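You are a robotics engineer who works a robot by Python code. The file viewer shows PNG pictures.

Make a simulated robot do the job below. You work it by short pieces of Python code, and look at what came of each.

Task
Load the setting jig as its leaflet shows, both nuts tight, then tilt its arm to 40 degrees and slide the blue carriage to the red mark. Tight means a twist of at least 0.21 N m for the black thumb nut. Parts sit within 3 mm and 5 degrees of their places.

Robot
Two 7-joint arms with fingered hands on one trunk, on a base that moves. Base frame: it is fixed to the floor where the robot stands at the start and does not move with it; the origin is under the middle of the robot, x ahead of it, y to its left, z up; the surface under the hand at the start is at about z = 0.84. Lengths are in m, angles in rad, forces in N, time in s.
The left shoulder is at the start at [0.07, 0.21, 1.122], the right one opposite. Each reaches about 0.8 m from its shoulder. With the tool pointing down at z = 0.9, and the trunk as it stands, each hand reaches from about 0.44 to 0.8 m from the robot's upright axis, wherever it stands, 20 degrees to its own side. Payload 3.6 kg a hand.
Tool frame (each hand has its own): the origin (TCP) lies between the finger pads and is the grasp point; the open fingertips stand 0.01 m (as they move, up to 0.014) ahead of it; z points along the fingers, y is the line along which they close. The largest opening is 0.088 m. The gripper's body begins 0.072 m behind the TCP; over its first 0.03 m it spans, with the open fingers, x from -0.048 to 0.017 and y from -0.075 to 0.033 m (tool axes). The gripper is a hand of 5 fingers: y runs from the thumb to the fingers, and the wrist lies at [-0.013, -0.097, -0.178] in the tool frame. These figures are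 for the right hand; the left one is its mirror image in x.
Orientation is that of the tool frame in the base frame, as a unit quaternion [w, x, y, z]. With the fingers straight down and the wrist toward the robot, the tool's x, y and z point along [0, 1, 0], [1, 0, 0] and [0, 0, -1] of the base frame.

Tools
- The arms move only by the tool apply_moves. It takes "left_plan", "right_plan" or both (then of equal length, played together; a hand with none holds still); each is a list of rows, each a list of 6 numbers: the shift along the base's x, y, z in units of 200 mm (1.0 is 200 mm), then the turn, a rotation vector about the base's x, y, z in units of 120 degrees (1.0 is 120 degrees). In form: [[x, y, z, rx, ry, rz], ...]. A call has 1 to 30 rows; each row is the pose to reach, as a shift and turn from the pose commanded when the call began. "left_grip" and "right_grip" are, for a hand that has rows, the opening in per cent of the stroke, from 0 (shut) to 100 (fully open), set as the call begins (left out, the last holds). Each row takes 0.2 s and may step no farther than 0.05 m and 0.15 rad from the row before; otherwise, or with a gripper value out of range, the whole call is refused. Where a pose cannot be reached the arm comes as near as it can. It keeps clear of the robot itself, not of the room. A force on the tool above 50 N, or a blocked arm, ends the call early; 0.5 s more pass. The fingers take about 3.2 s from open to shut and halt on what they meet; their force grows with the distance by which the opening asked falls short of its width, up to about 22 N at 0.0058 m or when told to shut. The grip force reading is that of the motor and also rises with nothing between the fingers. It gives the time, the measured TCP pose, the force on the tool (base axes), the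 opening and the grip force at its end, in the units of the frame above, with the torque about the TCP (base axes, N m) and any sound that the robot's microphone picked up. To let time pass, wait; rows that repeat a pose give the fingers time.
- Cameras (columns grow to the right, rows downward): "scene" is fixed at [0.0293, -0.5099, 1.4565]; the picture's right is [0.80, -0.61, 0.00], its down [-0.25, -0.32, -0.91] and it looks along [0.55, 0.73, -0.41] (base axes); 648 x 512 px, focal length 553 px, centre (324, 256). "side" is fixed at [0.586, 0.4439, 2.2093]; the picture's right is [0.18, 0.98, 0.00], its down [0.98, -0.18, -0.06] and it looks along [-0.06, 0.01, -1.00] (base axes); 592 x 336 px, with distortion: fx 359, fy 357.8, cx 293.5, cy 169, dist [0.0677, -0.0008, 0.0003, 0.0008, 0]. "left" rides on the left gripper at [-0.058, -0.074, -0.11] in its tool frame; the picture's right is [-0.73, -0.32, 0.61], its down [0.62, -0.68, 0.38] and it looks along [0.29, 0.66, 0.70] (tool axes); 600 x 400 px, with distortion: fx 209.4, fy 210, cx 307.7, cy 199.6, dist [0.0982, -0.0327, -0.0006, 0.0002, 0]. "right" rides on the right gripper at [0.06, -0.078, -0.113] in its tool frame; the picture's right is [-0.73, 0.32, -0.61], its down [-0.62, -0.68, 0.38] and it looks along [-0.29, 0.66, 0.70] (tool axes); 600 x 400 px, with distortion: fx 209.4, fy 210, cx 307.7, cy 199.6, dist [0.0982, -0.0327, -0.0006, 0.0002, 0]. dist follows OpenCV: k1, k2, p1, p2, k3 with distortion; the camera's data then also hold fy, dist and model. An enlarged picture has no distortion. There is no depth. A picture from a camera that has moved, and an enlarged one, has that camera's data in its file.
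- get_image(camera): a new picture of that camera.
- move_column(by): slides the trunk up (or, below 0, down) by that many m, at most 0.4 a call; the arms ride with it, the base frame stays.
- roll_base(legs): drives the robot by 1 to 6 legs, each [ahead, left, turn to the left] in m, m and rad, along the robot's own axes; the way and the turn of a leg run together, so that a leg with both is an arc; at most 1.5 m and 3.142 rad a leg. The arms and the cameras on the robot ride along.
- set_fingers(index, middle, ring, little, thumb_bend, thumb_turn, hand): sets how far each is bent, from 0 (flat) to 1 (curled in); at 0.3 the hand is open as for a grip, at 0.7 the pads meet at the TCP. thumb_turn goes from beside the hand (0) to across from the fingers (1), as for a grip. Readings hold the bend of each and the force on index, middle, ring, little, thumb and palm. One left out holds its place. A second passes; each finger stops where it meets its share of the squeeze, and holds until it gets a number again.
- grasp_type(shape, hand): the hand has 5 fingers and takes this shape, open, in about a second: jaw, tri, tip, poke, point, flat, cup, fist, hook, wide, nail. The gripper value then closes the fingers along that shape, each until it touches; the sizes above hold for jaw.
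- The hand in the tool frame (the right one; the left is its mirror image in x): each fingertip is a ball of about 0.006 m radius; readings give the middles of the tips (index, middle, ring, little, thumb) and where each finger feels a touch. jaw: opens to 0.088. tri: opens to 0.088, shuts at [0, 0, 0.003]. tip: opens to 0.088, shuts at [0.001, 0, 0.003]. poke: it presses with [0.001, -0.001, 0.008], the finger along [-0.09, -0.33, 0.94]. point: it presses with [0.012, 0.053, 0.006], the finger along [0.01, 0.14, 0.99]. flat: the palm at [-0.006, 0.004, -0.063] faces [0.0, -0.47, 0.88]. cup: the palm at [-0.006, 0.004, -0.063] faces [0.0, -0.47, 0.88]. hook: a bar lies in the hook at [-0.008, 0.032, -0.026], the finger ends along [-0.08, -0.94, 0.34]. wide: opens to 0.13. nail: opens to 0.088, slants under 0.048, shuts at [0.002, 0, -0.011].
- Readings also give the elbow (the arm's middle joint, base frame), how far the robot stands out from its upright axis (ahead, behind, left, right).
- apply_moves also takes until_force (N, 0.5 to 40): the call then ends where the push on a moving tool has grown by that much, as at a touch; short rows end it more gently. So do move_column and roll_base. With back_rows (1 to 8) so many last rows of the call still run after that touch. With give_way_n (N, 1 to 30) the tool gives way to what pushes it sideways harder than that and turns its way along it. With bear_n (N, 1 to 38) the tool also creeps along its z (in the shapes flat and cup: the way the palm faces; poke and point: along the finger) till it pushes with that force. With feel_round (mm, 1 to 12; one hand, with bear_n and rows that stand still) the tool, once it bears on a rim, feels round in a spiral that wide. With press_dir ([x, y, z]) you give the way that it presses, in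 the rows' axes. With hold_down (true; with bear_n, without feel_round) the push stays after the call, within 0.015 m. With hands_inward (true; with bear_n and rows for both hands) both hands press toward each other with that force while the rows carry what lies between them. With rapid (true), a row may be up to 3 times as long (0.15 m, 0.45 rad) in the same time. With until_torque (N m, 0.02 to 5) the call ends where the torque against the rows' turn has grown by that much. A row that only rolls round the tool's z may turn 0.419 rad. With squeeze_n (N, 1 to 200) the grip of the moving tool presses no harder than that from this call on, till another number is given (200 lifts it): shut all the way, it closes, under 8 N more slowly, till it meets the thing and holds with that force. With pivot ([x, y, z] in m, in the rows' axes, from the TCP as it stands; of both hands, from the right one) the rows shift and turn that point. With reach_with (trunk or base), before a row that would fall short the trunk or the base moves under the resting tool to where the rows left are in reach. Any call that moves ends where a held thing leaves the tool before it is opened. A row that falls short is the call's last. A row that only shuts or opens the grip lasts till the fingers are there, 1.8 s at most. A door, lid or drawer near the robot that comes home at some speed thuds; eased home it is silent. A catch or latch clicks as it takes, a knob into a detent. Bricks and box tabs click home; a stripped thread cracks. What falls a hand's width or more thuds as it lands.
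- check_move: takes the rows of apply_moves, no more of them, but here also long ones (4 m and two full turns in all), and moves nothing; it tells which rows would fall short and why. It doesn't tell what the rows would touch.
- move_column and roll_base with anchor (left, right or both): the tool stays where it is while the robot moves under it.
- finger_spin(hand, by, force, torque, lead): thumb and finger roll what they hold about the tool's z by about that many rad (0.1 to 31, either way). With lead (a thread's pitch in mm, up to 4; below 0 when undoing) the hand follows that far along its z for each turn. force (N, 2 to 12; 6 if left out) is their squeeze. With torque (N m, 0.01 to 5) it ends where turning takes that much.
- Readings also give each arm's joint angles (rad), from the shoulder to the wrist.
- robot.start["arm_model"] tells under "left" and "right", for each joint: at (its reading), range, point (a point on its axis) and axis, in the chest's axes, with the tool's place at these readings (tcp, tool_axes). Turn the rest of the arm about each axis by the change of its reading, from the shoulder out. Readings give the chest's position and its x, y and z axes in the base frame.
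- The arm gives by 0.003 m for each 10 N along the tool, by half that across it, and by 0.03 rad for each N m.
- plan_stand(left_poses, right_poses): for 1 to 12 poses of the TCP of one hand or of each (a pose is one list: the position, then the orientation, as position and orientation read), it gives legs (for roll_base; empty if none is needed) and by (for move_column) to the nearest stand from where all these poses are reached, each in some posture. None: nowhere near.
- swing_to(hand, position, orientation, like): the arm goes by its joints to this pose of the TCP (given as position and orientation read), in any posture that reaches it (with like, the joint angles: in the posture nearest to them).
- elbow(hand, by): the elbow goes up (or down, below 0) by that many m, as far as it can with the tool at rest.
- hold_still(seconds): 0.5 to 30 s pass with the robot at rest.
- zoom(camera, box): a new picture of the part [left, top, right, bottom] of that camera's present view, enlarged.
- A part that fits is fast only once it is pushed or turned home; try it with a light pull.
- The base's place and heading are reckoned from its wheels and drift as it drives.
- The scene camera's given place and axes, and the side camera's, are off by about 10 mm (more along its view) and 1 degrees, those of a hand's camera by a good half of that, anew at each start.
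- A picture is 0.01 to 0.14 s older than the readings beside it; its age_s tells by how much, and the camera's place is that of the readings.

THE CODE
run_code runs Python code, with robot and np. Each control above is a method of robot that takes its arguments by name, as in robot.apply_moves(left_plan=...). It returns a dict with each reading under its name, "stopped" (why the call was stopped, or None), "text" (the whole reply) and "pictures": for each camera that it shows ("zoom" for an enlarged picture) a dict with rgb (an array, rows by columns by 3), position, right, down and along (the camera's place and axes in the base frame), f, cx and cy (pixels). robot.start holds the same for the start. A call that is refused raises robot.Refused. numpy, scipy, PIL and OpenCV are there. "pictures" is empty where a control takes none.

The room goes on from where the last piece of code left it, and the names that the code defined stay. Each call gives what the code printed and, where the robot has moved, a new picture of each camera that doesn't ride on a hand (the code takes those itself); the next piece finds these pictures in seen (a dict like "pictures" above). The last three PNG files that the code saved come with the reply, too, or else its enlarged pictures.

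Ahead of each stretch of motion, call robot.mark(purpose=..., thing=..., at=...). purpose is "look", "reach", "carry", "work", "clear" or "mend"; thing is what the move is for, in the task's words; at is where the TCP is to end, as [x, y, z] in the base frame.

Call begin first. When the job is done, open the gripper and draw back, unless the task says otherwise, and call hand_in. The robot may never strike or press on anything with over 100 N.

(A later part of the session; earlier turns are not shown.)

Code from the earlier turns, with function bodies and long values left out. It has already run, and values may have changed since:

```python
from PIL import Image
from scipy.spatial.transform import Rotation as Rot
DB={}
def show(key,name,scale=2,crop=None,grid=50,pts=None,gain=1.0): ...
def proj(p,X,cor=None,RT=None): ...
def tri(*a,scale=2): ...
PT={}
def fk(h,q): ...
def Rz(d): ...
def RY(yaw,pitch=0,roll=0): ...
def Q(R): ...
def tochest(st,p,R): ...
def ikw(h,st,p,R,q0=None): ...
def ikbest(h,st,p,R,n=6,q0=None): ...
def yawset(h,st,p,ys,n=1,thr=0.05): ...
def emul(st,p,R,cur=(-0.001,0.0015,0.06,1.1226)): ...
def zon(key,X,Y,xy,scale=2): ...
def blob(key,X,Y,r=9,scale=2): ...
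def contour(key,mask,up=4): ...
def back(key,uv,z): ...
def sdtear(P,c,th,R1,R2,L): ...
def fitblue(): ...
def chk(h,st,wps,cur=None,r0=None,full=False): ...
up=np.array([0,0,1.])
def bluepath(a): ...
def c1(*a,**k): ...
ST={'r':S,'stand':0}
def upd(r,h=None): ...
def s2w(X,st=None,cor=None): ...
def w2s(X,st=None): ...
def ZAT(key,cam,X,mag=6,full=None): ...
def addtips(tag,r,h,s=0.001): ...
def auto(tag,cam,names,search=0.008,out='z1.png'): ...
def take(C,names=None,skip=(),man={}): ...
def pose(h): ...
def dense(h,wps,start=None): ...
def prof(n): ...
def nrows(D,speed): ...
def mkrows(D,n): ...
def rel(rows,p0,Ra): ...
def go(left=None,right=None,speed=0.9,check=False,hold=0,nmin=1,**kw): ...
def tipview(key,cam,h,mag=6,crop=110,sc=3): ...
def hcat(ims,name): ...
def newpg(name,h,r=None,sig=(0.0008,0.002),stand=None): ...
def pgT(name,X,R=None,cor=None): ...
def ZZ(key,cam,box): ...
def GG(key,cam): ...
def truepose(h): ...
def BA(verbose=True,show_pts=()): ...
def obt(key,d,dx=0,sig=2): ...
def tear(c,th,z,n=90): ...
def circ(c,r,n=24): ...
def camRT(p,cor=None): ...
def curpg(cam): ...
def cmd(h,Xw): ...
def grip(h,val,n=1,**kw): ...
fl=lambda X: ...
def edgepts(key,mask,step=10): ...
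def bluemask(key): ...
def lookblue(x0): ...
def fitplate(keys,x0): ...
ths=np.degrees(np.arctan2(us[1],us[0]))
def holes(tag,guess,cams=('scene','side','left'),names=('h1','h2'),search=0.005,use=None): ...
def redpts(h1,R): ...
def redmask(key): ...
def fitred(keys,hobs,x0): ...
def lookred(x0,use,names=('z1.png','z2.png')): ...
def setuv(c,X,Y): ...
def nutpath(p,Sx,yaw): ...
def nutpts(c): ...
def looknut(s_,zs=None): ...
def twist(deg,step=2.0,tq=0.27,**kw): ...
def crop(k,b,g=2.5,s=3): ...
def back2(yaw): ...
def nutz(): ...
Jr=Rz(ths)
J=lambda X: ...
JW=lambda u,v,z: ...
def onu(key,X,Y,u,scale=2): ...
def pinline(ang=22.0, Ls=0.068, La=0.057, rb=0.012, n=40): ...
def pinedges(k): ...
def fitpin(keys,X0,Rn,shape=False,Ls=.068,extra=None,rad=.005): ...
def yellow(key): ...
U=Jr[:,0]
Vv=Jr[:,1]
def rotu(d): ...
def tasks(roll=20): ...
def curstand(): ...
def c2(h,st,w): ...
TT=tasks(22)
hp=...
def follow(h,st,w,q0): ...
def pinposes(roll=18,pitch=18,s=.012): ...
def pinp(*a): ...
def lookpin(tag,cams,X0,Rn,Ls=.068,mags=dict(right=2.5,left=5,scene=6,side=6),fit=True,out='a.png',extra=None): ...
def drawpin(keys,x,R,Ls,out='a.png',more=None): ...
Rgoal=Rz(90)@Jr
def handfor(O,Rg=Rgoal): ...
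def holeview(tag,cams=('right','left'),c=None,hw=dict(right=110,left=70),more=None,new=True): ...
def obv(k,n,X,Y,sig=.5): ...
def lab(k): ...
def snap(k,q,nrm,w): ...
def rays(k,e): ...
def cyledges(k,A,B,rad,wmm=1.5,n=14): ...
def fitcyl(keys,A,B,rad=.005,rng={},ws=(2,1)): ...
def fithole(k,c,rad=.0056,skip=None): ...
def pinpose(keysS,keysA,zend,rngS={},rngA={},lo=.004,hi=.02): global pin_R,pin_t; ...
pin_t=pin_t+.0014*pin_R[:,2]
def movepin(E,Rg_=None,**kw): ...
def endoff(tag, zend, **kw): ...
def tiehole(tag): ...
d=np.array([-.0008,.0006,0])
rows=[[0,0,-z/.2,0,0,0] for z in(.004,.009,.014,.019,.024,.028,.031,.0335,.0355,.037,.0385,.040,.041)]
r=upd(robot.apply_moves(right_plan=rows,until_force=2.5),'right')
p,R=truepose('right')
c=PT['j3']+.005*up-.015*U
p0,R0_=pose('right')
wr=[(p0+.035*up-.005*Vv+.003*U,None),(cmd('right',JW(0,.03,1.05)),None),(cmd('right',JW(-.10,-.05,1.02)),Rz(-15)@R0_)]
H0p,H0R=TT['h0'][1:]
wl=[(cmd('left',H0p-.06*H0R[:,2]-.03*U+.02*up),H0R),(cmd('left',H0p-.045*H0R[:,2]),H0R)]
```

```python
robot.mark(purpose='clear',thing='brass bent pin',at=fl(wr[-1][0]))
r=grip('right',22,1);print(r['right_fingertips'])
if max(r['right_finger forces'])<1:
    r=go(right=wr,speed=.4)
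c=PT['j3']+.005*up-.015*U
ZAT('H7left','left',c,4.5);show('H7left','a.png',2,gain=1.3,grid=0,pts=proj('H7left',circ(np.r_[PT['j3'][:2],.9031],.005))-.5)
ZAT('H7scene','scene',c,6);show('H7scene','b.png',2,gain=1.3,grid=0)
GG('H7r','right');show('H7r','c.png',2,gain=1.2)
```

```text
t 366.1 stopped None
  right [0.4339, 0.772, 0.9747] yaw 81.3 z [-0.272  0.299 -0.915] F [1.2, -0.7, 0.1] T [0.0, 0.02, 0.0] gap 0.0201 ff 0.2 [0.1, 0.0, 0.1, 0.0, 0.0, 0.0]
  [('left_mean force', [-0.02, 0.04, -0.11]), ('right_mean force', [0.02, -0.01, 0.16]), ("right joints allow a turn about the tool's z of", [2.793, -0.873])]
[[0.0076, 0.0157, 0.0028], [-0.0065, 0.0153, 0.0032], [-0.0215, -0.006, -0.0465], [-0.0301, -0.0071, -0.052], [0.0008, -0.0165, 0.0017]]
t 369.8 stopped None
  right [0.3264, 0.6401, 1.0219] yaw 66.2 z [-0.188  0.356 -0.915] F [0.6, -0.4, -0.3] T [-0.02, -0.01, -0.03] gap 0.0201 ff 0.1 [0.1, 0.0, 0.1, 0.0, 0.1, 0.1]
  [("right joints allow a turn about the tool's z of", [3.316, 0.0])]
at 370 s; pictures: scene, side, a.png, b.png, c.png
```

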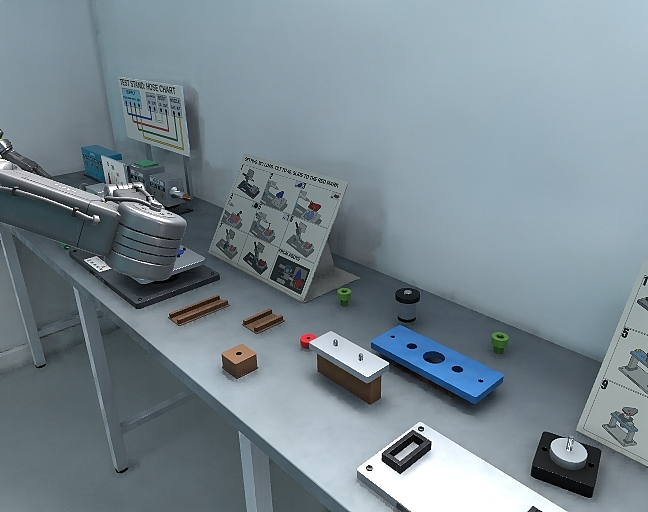

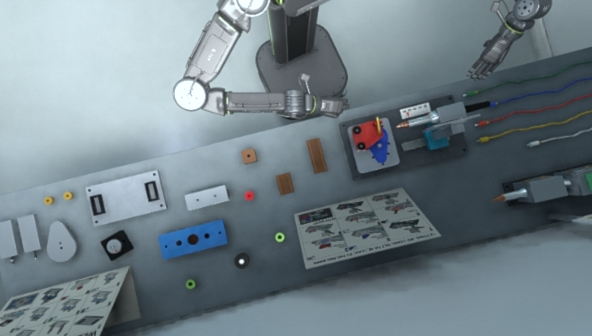

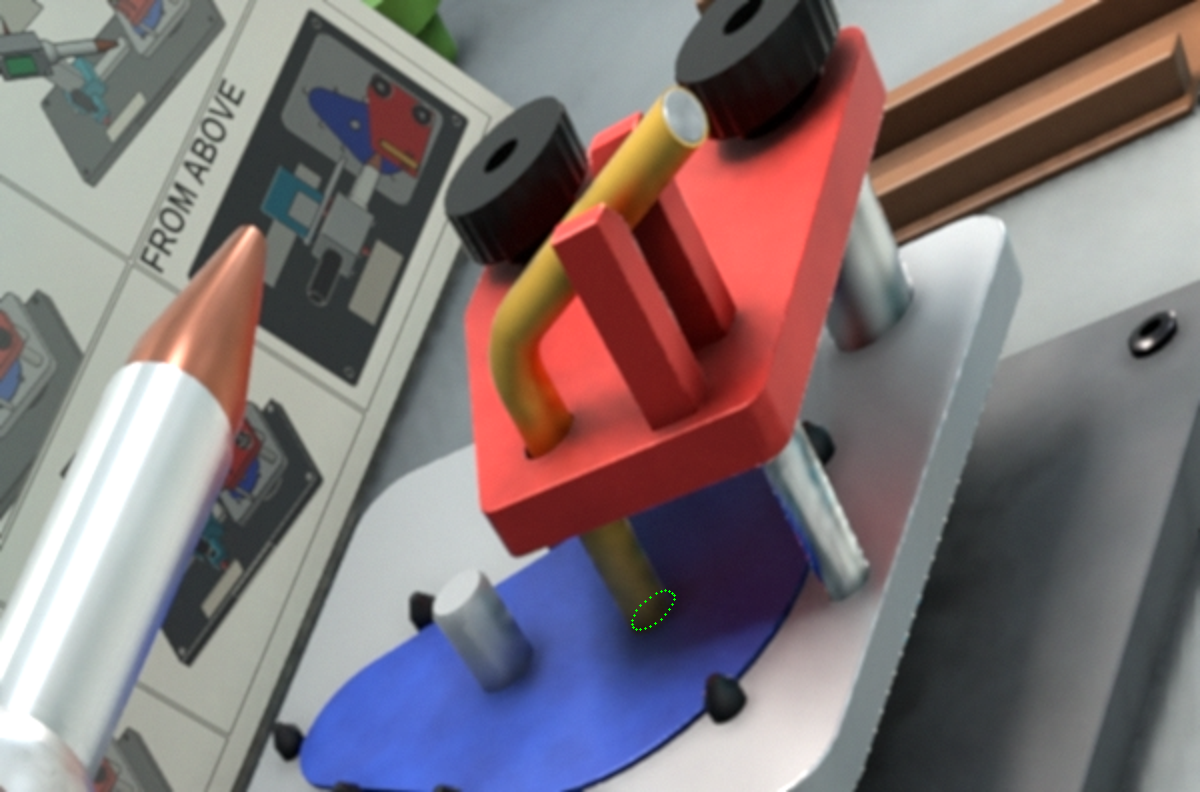

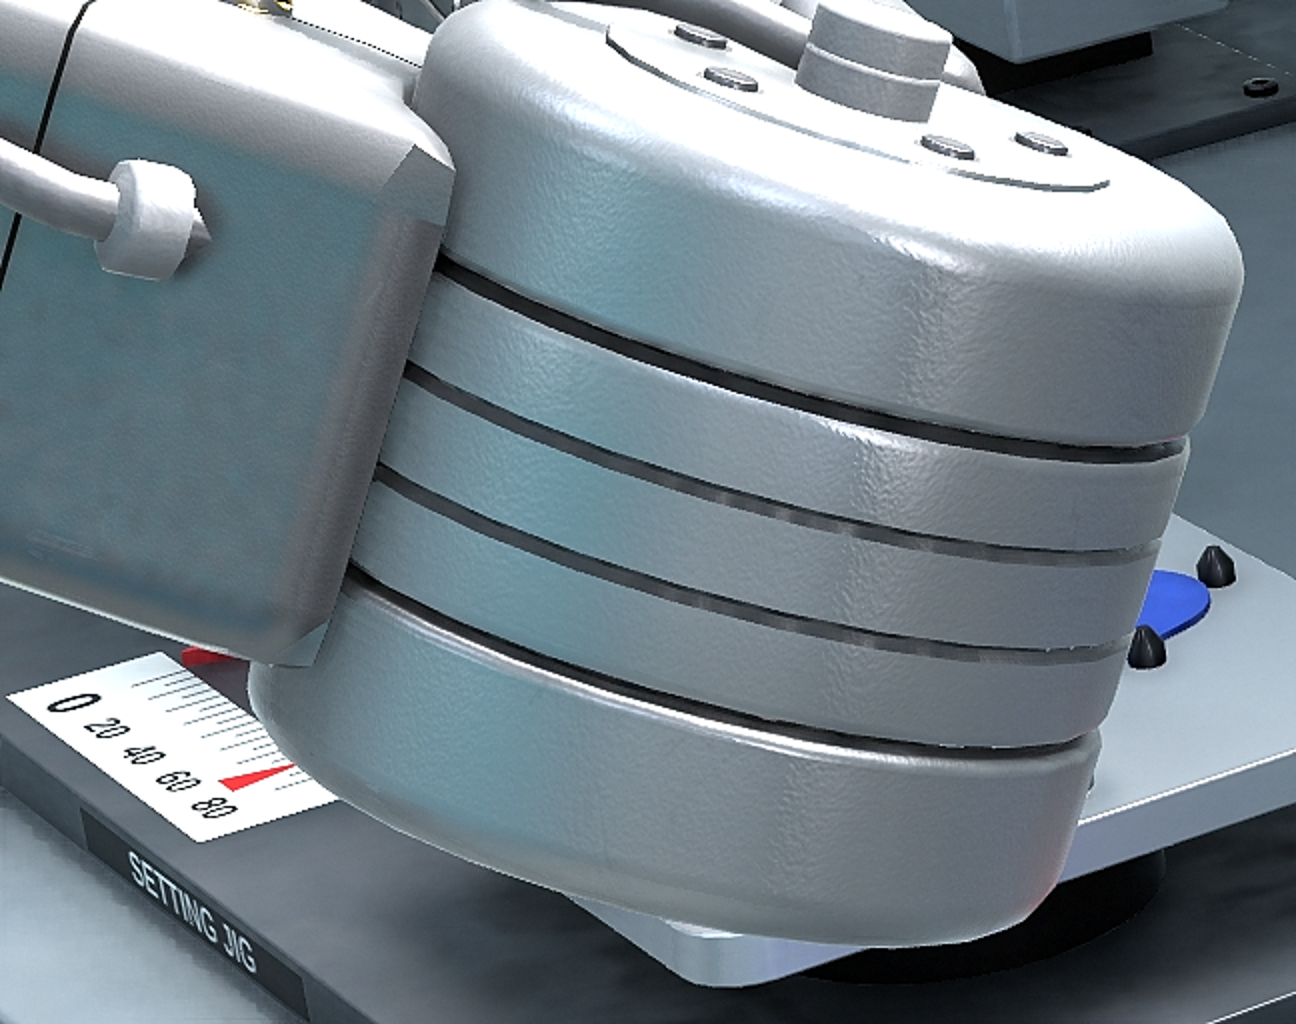

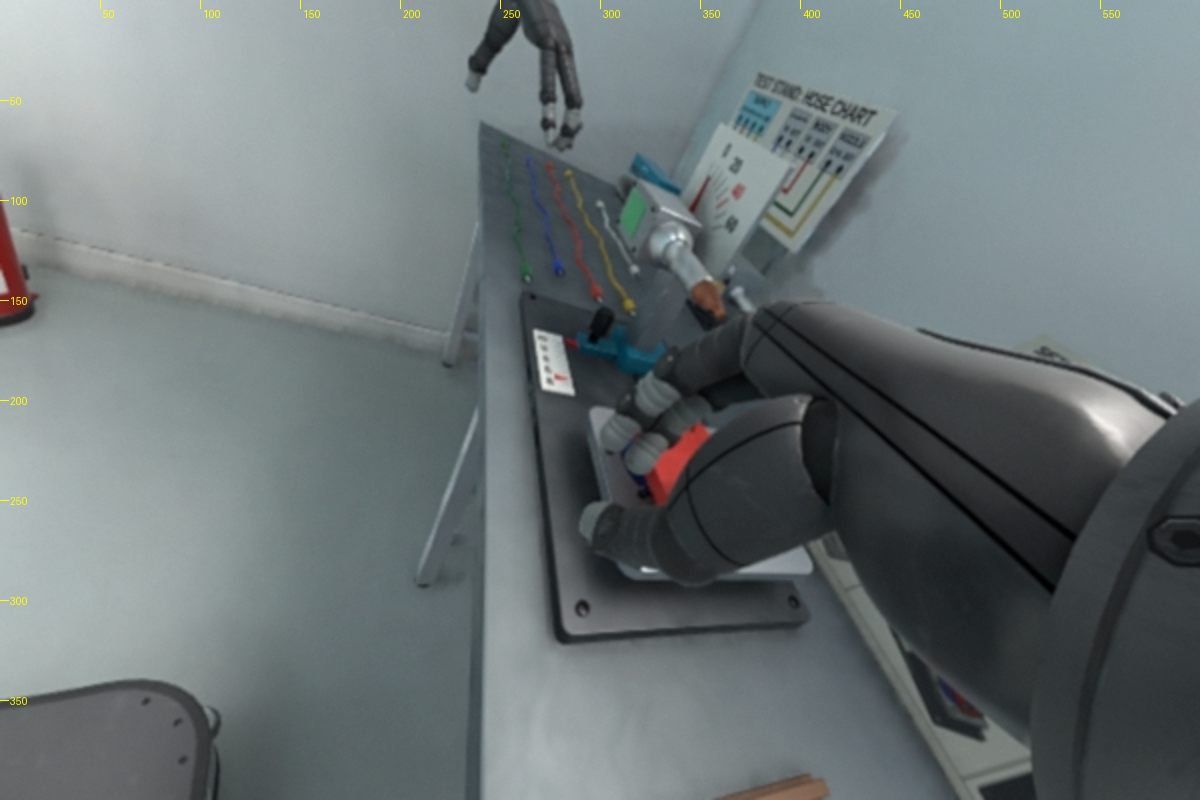

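```python
ZAT('H7side','side',PT['j3']+.02*up,6)
O=np.r_[PT['j3'][:2],.9695];an=np.radians(23.8);d=-U*np.cos(an)+up*np.sin(an)
x7,R7=fitpin(['H7left','H7side'],O,Rgoal,Ls=.064,rad=.0048)
print('O',(x7[:3]-O)*1e3,'rot',np.degrees(Rot.from_matrix(R7@Rgoal.T).as_rotvec()))
C,D_,E2=fitcyl(['H7left','H7side'],O+.012*d,O+.05*d);da=(D_-C)/np.linalg.norm(D_-C);print(np.degrees(np.arctan2(-da@Vv,-da@U)),np.degrees(np.arcsin(da[2])),J(C),J(D_),J(O))
show('H7side','a.png',5,crop=(190,80,390,250),gain=1.2,grid=0)
Cb=auto('H7','right',['rm','b1','b2','b3','sc1','sc2','sc3','sc4','pl1','pl2','bx1','bx2','bx3'],out='z1.png')
ZAT('sR','right',JW(.05,.27,1.05),5);ZAT('sL','left',JW(.05,.27,1.05),2.5)
hcat([(show(k,'b.png',1.4,grid=0,gain=1.3),Image.open('b.png').copy())[1] for k in('sR','sL')],'b.png')
```

```text
inl 0.46 [0.444  0.7683 0.9693] [ 5.3018 -1.6391 -1.8743] []
O [-2.262  -0.3947 -0.1804] rot [ 5.3018 -1.6391 -1.8743]
cyl n 37 med res mm 0.17 rad 4.83
1.7892167422253382 25.927732390925215 [0.0176 0.0725 0.9725] [-0.0166  0.0714  0.9892] [0.0294 0.0722 0.9695]
at 370 s; pictures: a.png, z1.png, b.png
```

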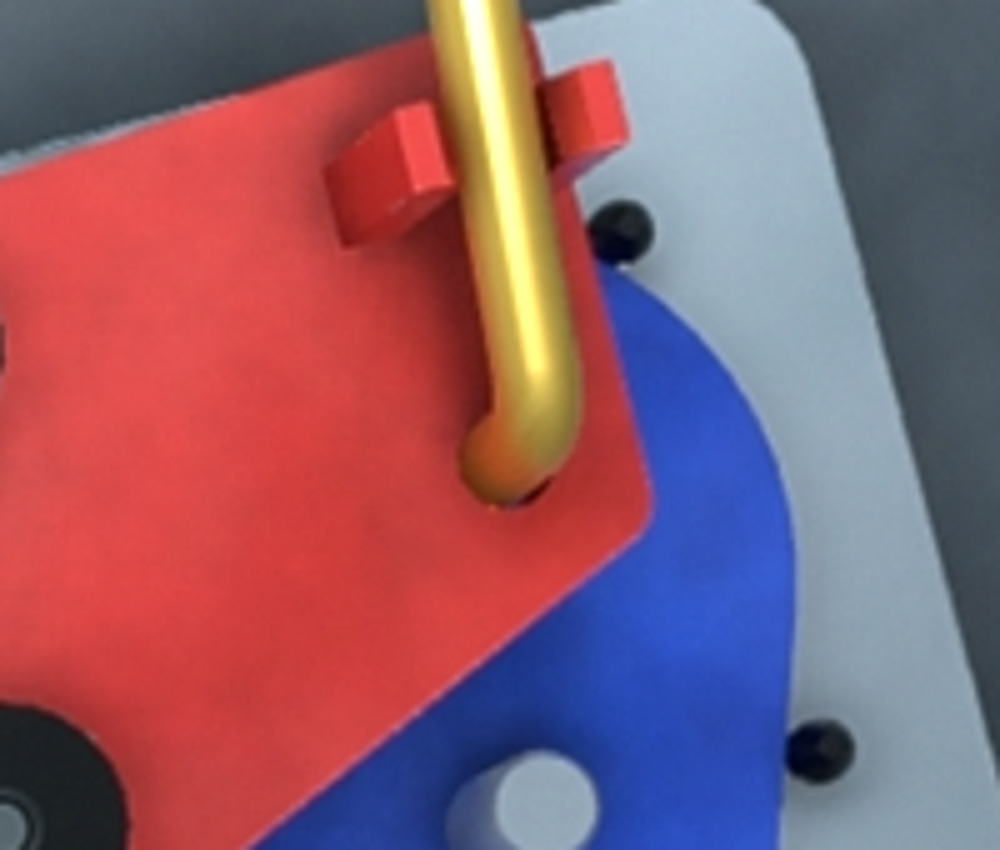

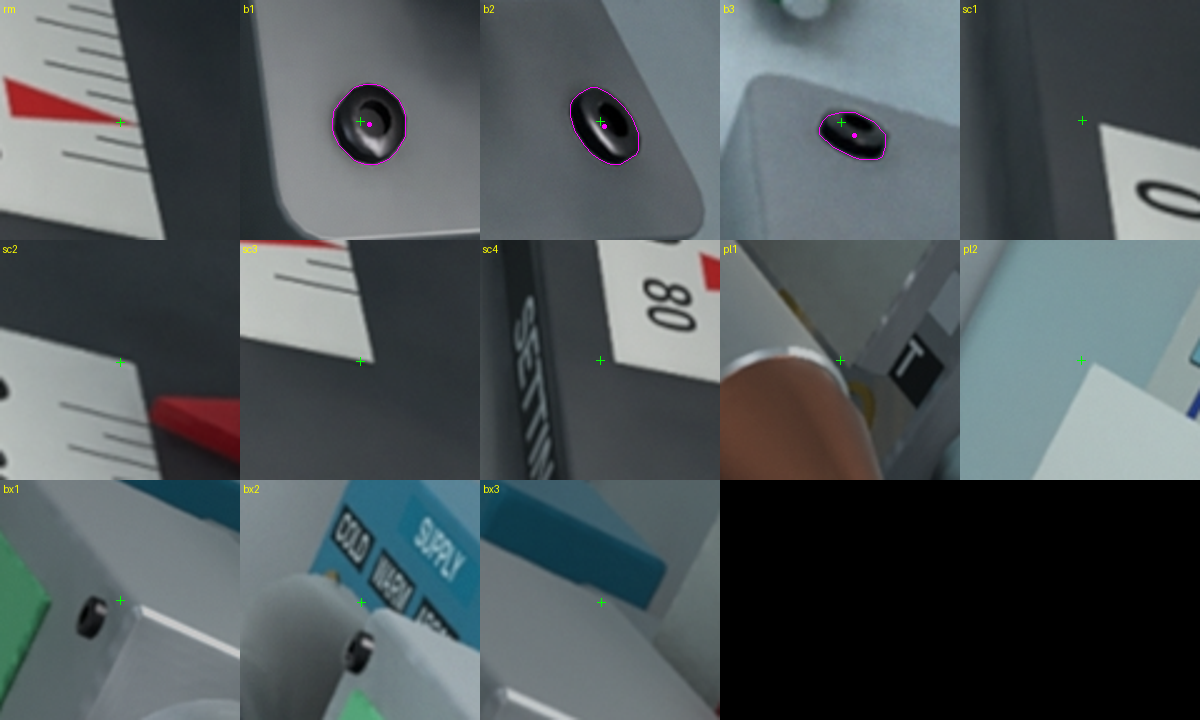

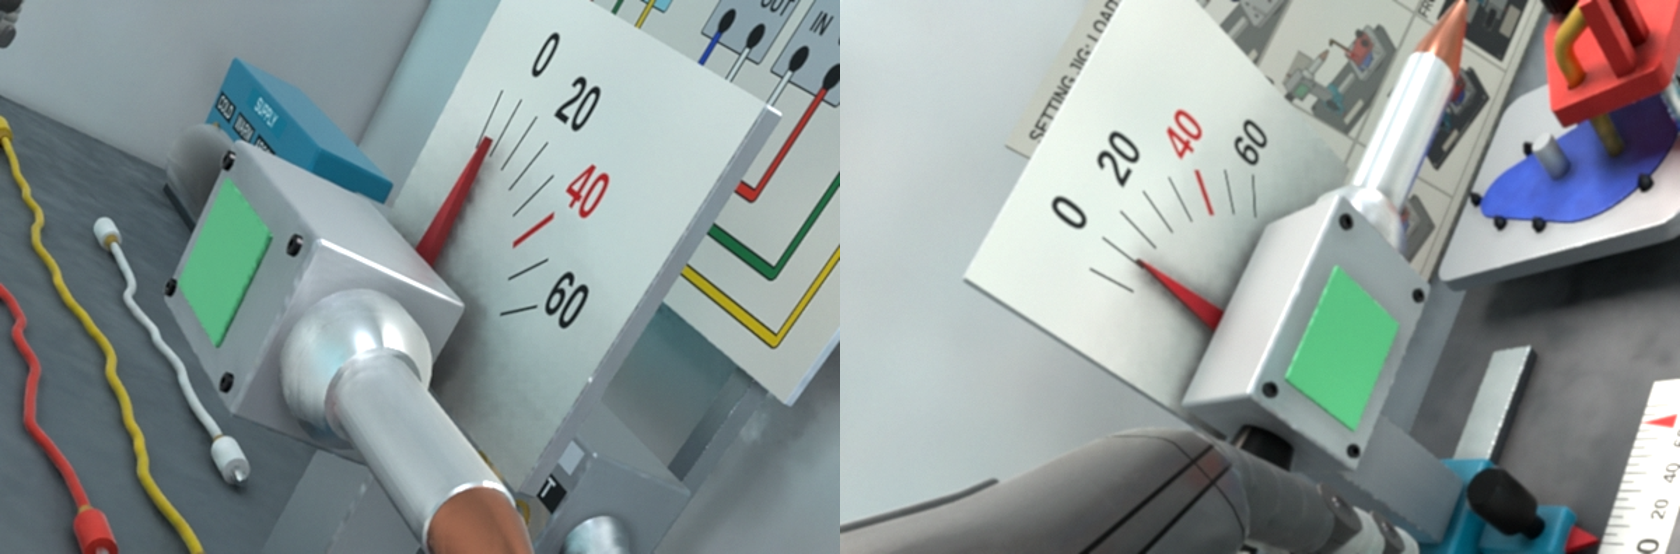

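```python
take(Cb,names=[],man=dict(rm=(137,125),sc1=(1099,124),sc2=(135,363),sc3=(374,361),sc4=(615,361),pl2=(1093,363)))
BA(1)
for a,b in(((229,160),(430,389)),((295,244),(506,221)),((171,287),(513,451)),((227,381),(579,295)),((514,246),(371,214)),((553,214),(358,171)),((488,139),(299,262)),((492,156),(298,266)),((520,100),(263,238))):
    X=tri(('sR',*a),('sL',*b),scale=1.4);print(J(X[0]) if isinstance(X,tuple) else J(X),X[1] if isinstance(X,tuple) else '')
ZAT('sD','side',JW(.03,.27,1.03),5)
C,D_,E2=fitcyl(['sD','sR','sL'],JW(.029,.16,1.025),JW(.029,.21,1.025),rad=.011,ws=(3,1));print(J(C),J(D_))
E=cyledges('sD',JW(.029,.345,1.025),JW(.029,.405,1.025),.012,3);T,d=rays('sD',E);X=np.array([J(x) for x in T+d*((1.025-T[2])/d[:,2])[:,None]]);print(X[:,0].round(4))
show('sD','a.png',2,gain=1.5,pts={'h':proj('sD',H0p),'piv':proj('sD',JW(.029,.292,1.0245))})
```

```text
left [ 0.0039 -0.001  -0.0193 -0.0036 -0.0078  0.0033] [0.0005 0.0005 0.0005 0.0017 0.0015 0.0014]
right [-0.0022 -0.0006  0.0003 -0.0048  0.0032 -0.0052] [0.0005 0.0005 0.0005 0.0016 0.0017 0.0014]
st1 [-0.0006 -0.003  -0.0001  0.0004 -0.0003 -0.0022] [0.0016 0.0016 0.0008 0.0011 0.0013 0.0022]
st2 [ 0.0004 -0.0022  0.0001 -0.0007  0.0001  0.0003] [0.0019 0.0018 0.0008 0.0014 0.0016 0.0027]
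pgr50 [ 0.  0. -0.  0.  0.  0.] [0.002 0.002 0.002 0.003 0.003 0.003]
pgr51 [ 0. -0.  0.  0.  0. -0.] [0.002 0.002 0.002 0.003 0.003 0.003]
pgr52 [-0.0013 -0.0002 -0.0002 -0.0001  0.0012  0.0008] [0.0011 0.001  0.0012 0.0024 0.002  0.0023]
rms 0.3673752856009815
  big L0_arm rm [ 0.1373 -2.6764]
[0.0038 0.327  1.0443] [0.000288819654572773, 0.00028881965457278573]
[0.0037 0.2569 1.0445] [0.00028055968002009584, 0.0002805596800203923]
[0.0038 0.3272 1.0042] [0.0002580370514668728, 0.00025803705146712155]
[0.0034 0.2569 1.0045] [0.00048824512431975143, 0.0004882451243193893]
[0.0627 0.2568 1.0673] [7.66940759176868e-05, 7.66940759176548e-05]
[0.0621 0.2468 1.0792] [0.000492313882528165, 0.0004923138825282786]
[0.0594 0.2935 1.0834] [0.0004520489275154619, 0.0004520489275151321]
[0.0633 0.2932 1.0811] [0.0005418372161159803, 0.0005418372161159648]
[0.0624 0.2933 1.096 ] [7.772815522262586e-05, 7.7728155222463e-05]
cyl n 67 med res mm 0.12 rad 11.09
[0.0288 0.16   1.0253] [0.0295 0.21   1.0251]
[0.0171 0.0419 0.0169 0.0417 0.0168 0.0421 0.0171 0.0419 0.0169 0.0417 0.0174 0.0417 0.0173 0.0419 0.0171 0.0417 0.0174 0.0416 0.0173 0.0419 0.0174
 0.0417 0.0174 0.0416 0.0173 0.0417 0.0178 0.0414]
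at 370 s; pictures: a.png
```

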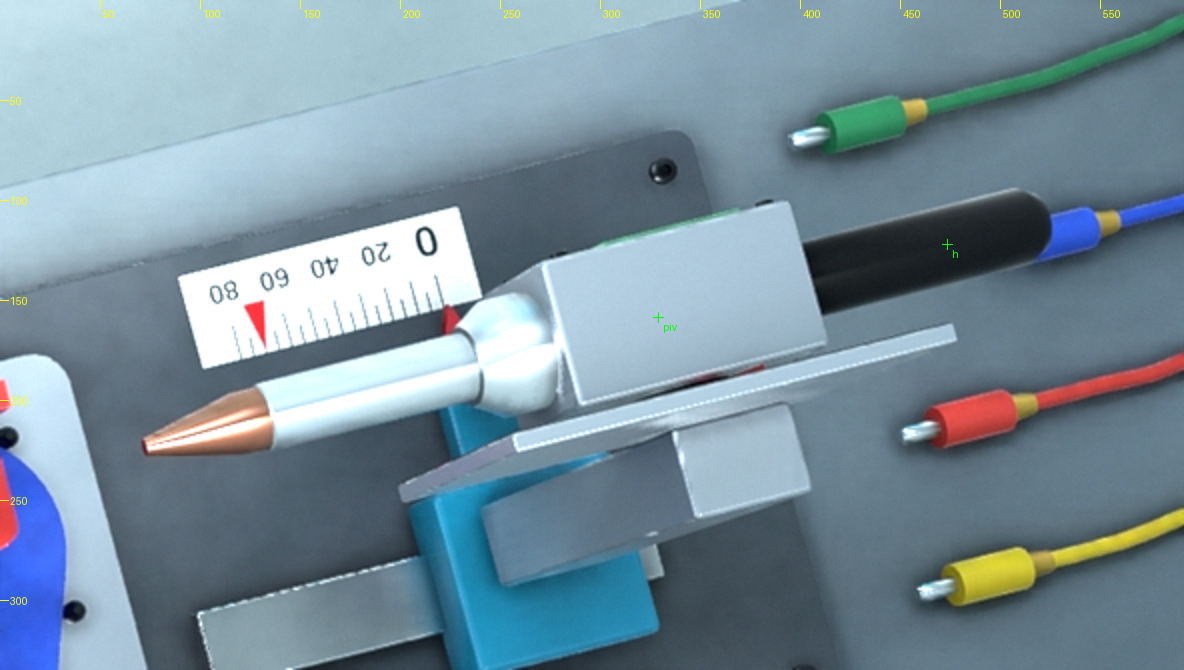

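```python
HV,HZ,HU,HR=.293,1.0247,.0295,.095
def hpose(a):
    R=rotu(a-15)@RY(ths,25);return JW(HU,HV+HR*np.cos(np.radians(a)),HZ+HR*np.sin(np.radians(a)))+.001*R[:,2],R
H0p,H0R=hpose(0)
wl=[(cmd('left',H0p-.06*H0R[:,2]-.04*U+.005*up),Rz(-8)@H0R),(cmd('left',H0p-.04*H0R[:,2]),H0R),(cmd('left',H0p),H0R)]
full=wl+[(cmd('left',hpose(a)[0]),hpose(a)[1]) for a in(10,20,30,42)]
if go(left=full,check=True):
    robot.mark(purpose='reach',thing="black handle of the jig's arm",at=fl(wl[-1][0]))
    r=go(left=wl,speed=.55,left_grip=46)
    print(J(truepose('left')[0]),(truepose('left')[0]-H0p)@H0R,r['left_fingertips'],r['left_joint angles'])
    GG('lf','left');show('lf','a.png',2,gain=1.3,pts={'h0':proj('lf',H0p)})
    hcat([tipview('t1','right','left',crop=120,sc=2.5),tipview('t2','side','left',crop=100,sc=3)],'b.png')
```

```text
15 rows: every row is in reach
t 374.1 stopped None
  left [0.4233, 1.0855, 1.0239] yaw 10.8 z [ 0.437 -0.204 -0.876] F [-0.3, -0.1, -0.1] T [0.0, -0.01, 0.01] gap 0.0598 ff 0.0 [0.0, 0.0, 0.0, 0.1, 0.0, 0.0]
  [("left joints allow a turn about the tool's z of", [0.0, -2.967])]
[0.0296 0.3877 1.0236] [-0.0001 -0.0004  0.0001] [[-0.0048, 0.0361, 0.0039], [0.0088, 0.0356, 0.0024], [0.0226, 0.0369, 0.0], [0.0352, 0.0344, -0.0088], [0.0001, -0.0369, 0.0035]] [1.194, 1.269, -1.553, 1.656, 0.963, -0.159, 0.784]
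at 374 s; pictures: scene, side, a.png, b.png
```

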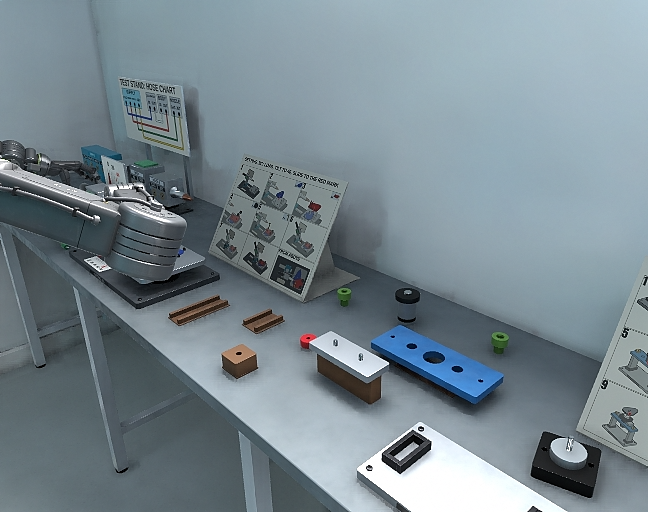

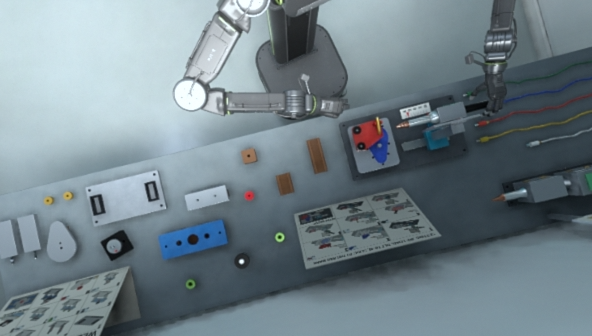

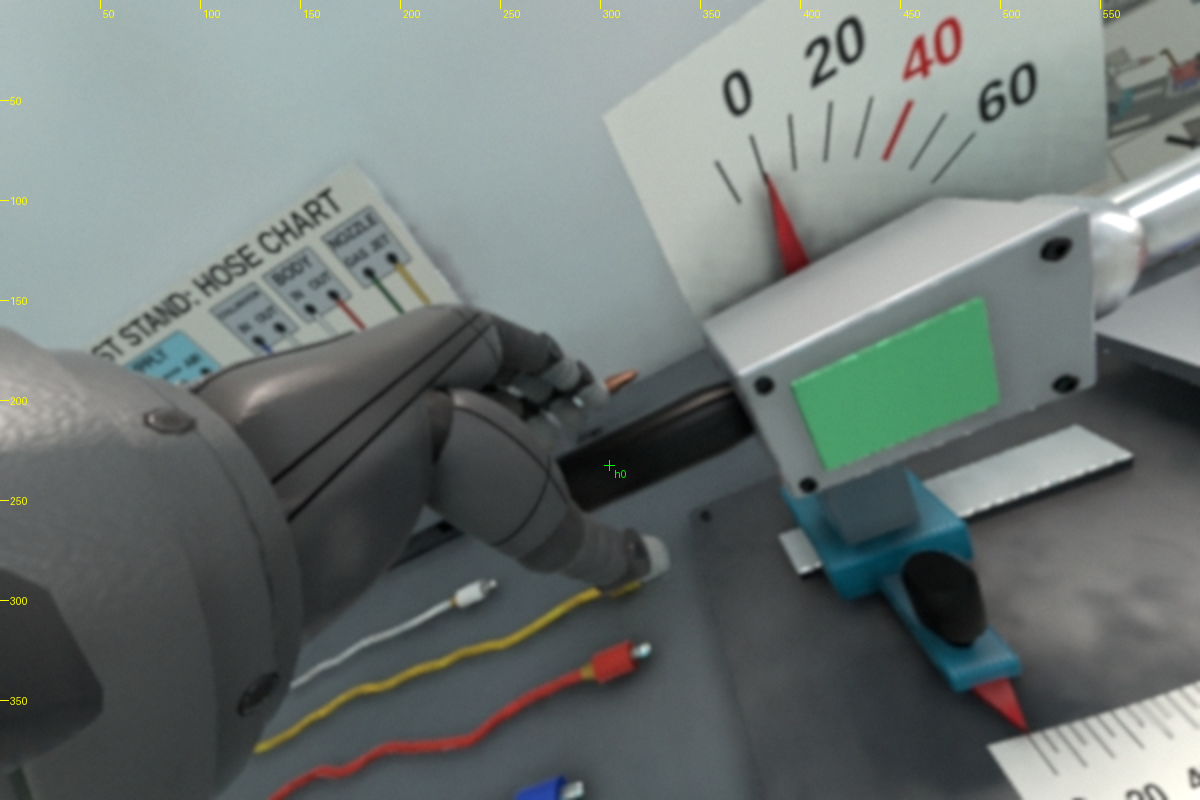

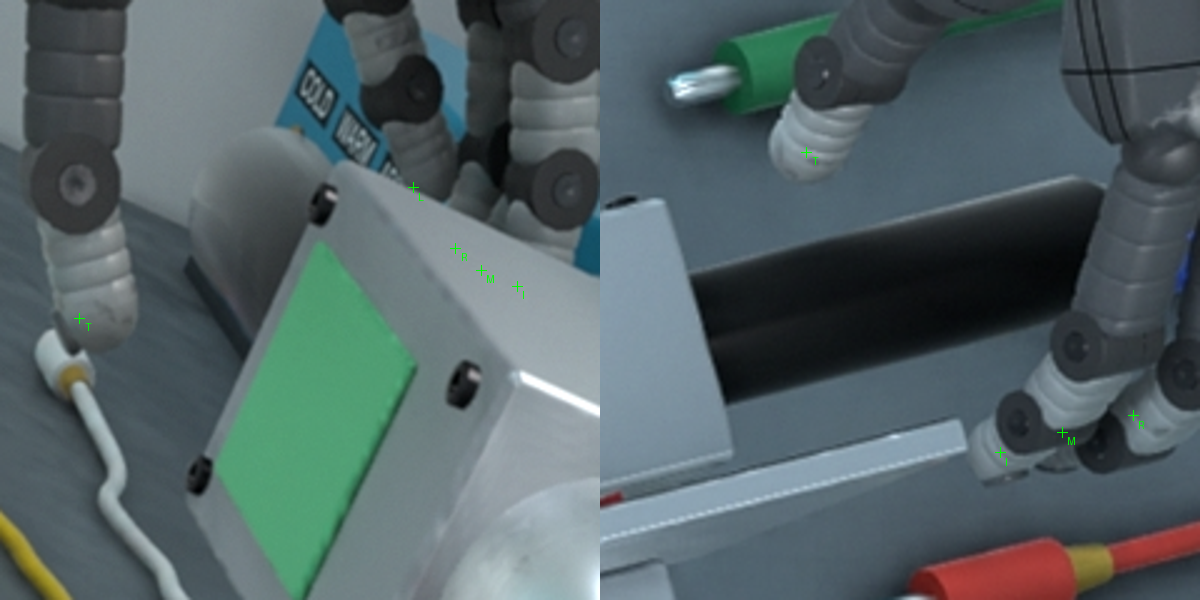

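```python
r=grip('left',0,1,squeeze_n=15);print(r['left_fingertips'])
def tilt(deg,step=2.5,uf=14,**kw):
    p,R=truepose('left');piv=JW(HU,HV,HZ)-p;n=max(int(np.ceil(abs(deg)/step)),2)
    w=np.ones(n+2);w[0]=w[-1]=.35;w[1]=w[-2]=.7;a=np.cumsum(w)/w.sum()*deg
    rows=[[float(x) for x in np.r_[(piv-rotu(t)@piv)/.2,U*t/120]] for t in a]
    r=upd(robot.apply_moves(left_plan=rows,until_force=uf,**kw),'left');q=J(truepose('left')[0]);print(q,'hand angle',np.degrees(np.arctan2(q[2]-HZ+.001,q[1]-HV)),r['left_fingertips']);return r
if r['left_finger forces'][4]>5:
    robot.mark(purpose='work',thing="jig's arm: tilt to 40 degrees",at=fl(cmd('left',hpose(40)[0])))
    r=tilt(40)
GG('lf','left');show('lf','a.png',2,gain=1.3)
ZAT('sR2','right',JW(.05,.27,1.05),5);show('sR2','b.png',2,gain=1.3,grid=0)
```

```text
t 376.6 stopped None
  left [0.425, 1.0843, 1.025] yaw 10.8 z [ 0.437 -0.204 -0.876] F [2.1, -0.9, 0.0] T [0.07, -0.08, -0.09] gap 0.0198 ff 14.9 [7.7, 4.9, 1.9, 0.0, 13.1, 0.0]
  [('left_mean force', [0.96, 0.09, 0.32]), ('left_touch', [[-0.0053, 0.0111, 0.0032], [0.0094, 0.0125, 0.0029], [0.0246, 0.0132, -0.0011], None, [0.0006, -0.0143, 0.0014]]), ('right_mean force', [0.06, 0.04, -0.19]), ("left joints allow a turn about the tool's z of", [0.0, -2.967])]
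[[-0.0059, 0.0144, 0.0032], [0.0094, 0.0158, 0.0026], [0.0237, 0.0175, -0.0001], [0.0361, 0.0326, -0.0096], [0.0002, -0.0179, 0.0016]]
t 380.6 stopped None
  left [0.4267, 1.0627, 1.0821] yaw -7.0 z [ 0.394  0.416 -0.82 ] F [1.7, 3.0, 0.3] T [0.03, -0.01, -0.12] gap 0.0184 ff 14.6 [7.9, 5.0, 2.0, 0.0, 13.3, 0.1]
  [('left_touch', [[-0.0054, 0.0098, 0.0032], [0.0104, 0.0105, 0.0038], [0.0242, 0.0131, 0.0002], None, [-0.0019, -0.0153, 0.0005]]), ("left joints allow a turn about the tool's z of", [3.316, -0.698]), ('heard', 'click, click, click')]
[0.0313 0.3647 1.0818] hand angle 39.03066130596777 [[-0.0059, 0.0144, 0.0032], [0.0103, 0.0147, 0.0038], [0.0237, 0.0175, -0.0001], [0.0349, 0.0321, -0.0097], [0.0002, -0.0179, 0.0016]]
at 381 s; pictures: scene, side, a.png, b.png
```

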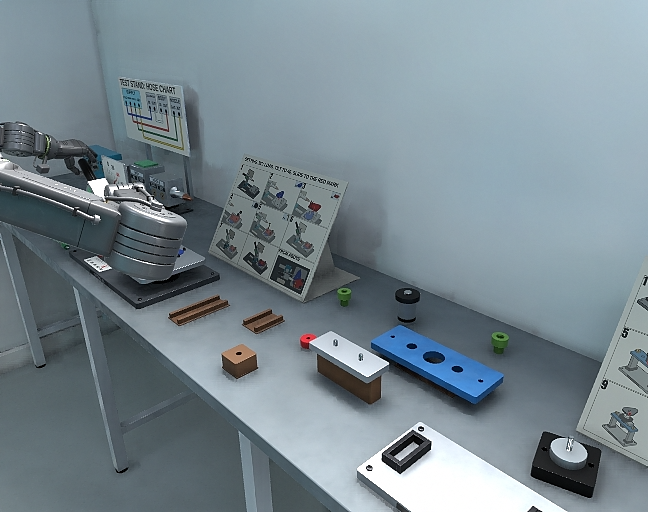

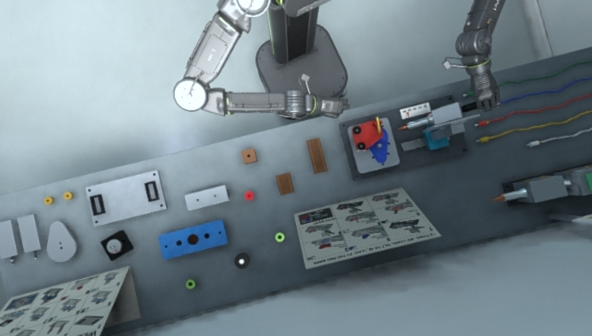

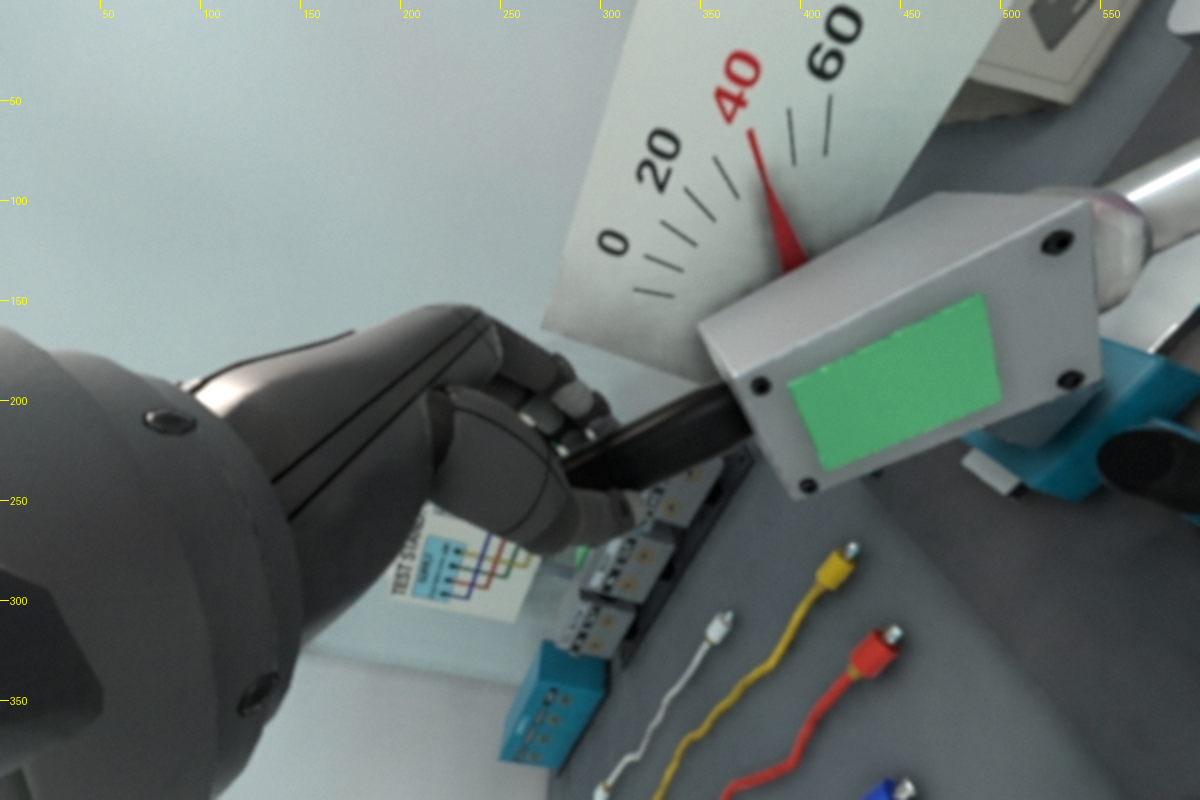

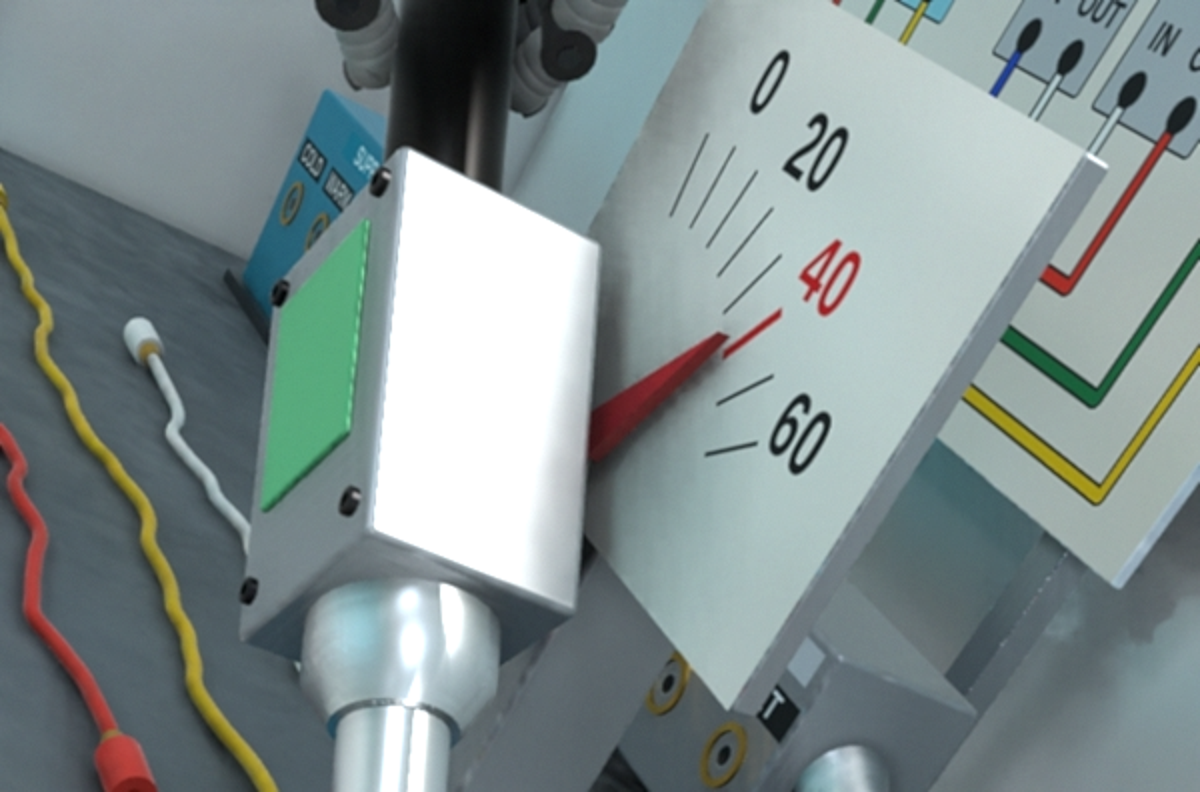

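```python
def scr(k,pts,sc):
    o=[]
    for X,Y in pts:
        T,d=rays(k,np.array([[(X+.5)/sc,(Y+.5)/sc]]));t=(.0037-J(T)[0])/(d[0]@U);o.append(J(T+t*d[0])[1:])
    return np.array(o)
S0=scr('sR',[(229,160),(171,287),(295,244),(227,381)],1.4)
def ang(S1_):
    a=S0-S0.mean(0);b=S1_-S1_.mean(0);print('angle %.2f'%np.degrees(np.arctan2((a[:,0]*b[:,1]-a[:,1]*b[:,0]).sum(),(a*b).sum())),'centre',S0.mean(0),S1_.mean(0))
ang(scr('sR2',[(379,182),(280,293),(349,500),(248,590)],2))
ZZ('sL2','left',[320,45,440,125]);show('sL2','a.png',2,gain=1.4,grid=0)
print(J(camRT(DB['sL2'])[1]))
ZAT('sD2','side',JW(.03,.27,1.03),5);show('sD2','b.png',2,gain=1.5)
```

```text
angle 38.73 centre [0.2917 1.0247] [0.2908 1.0226]
[-0.1005  0.2746  1.1179]
at 381 s; pictures: a.png, b.png
```

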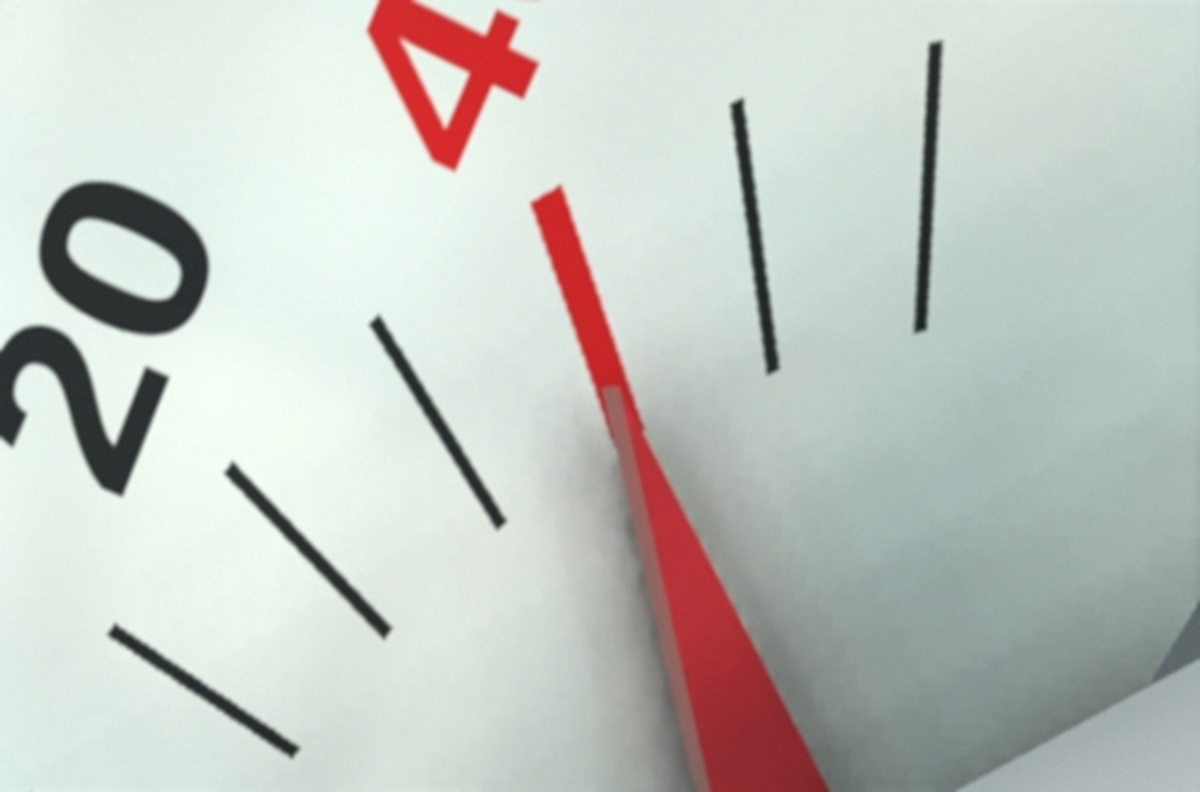

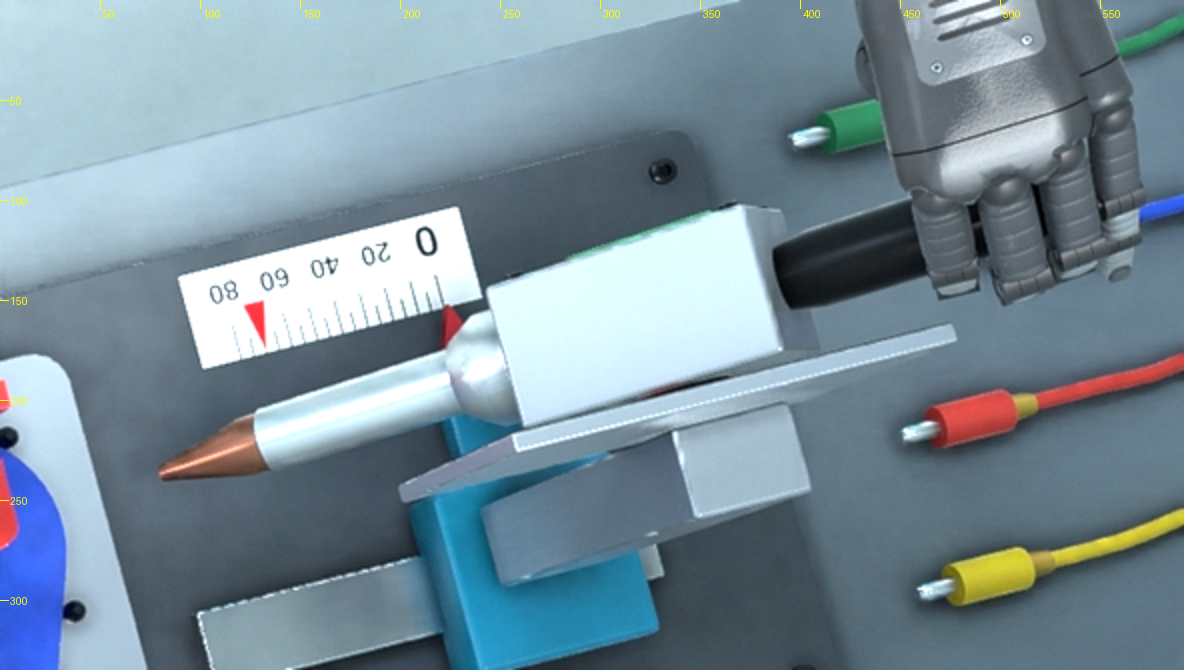

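```python
r=tilt(1.5,uf=10)
ZZ('sL3','left',[320,45,440,125]);show('sL3','a.png',2,gain=1.4,grid=0)
ZAT('sR3','right',JW(.05,.27,1.05),5);show('sR3','b.png',2,gain=1.3,grid=0)
```

```text
t 381.6 stopped None
  left [0.4277, 1.0623, 1.0846] yaw -7.6 z [ 0.392  0.432 -0.812] F [0.2, 2.9, -2.2] T [0.0, 0.01, -0.12] gap 0.0184 ff 14.6 [7.5, 4.5, 1.5, 0.0, 13.8, 0.0]
  [('left_touch', [[-0.0051, 0.0105, 0.0028], [0.0101, 0.0111, 0.0026], [0.0243, 0.0128, -0.0009], None, [-0.0012, -0.0152, 0.0005]]), ("left joints allow a turn about the tool's z of", [3.142, -0.698]), ('heard', 'click')]
[0.0323 0.3642 1.0843] hand angle 40.40160702674283 [[-0.0059, 0.0144, 0.0032], [0.0103, 0.0147, 0.0038], [0.0237, 0.0175, -0.0001], [0.0349, 0.0321, -0.0097], [0.0002, -0.0179, 0.0016]]
at 382 s; pictures: scene, side, a.png, b.png
```

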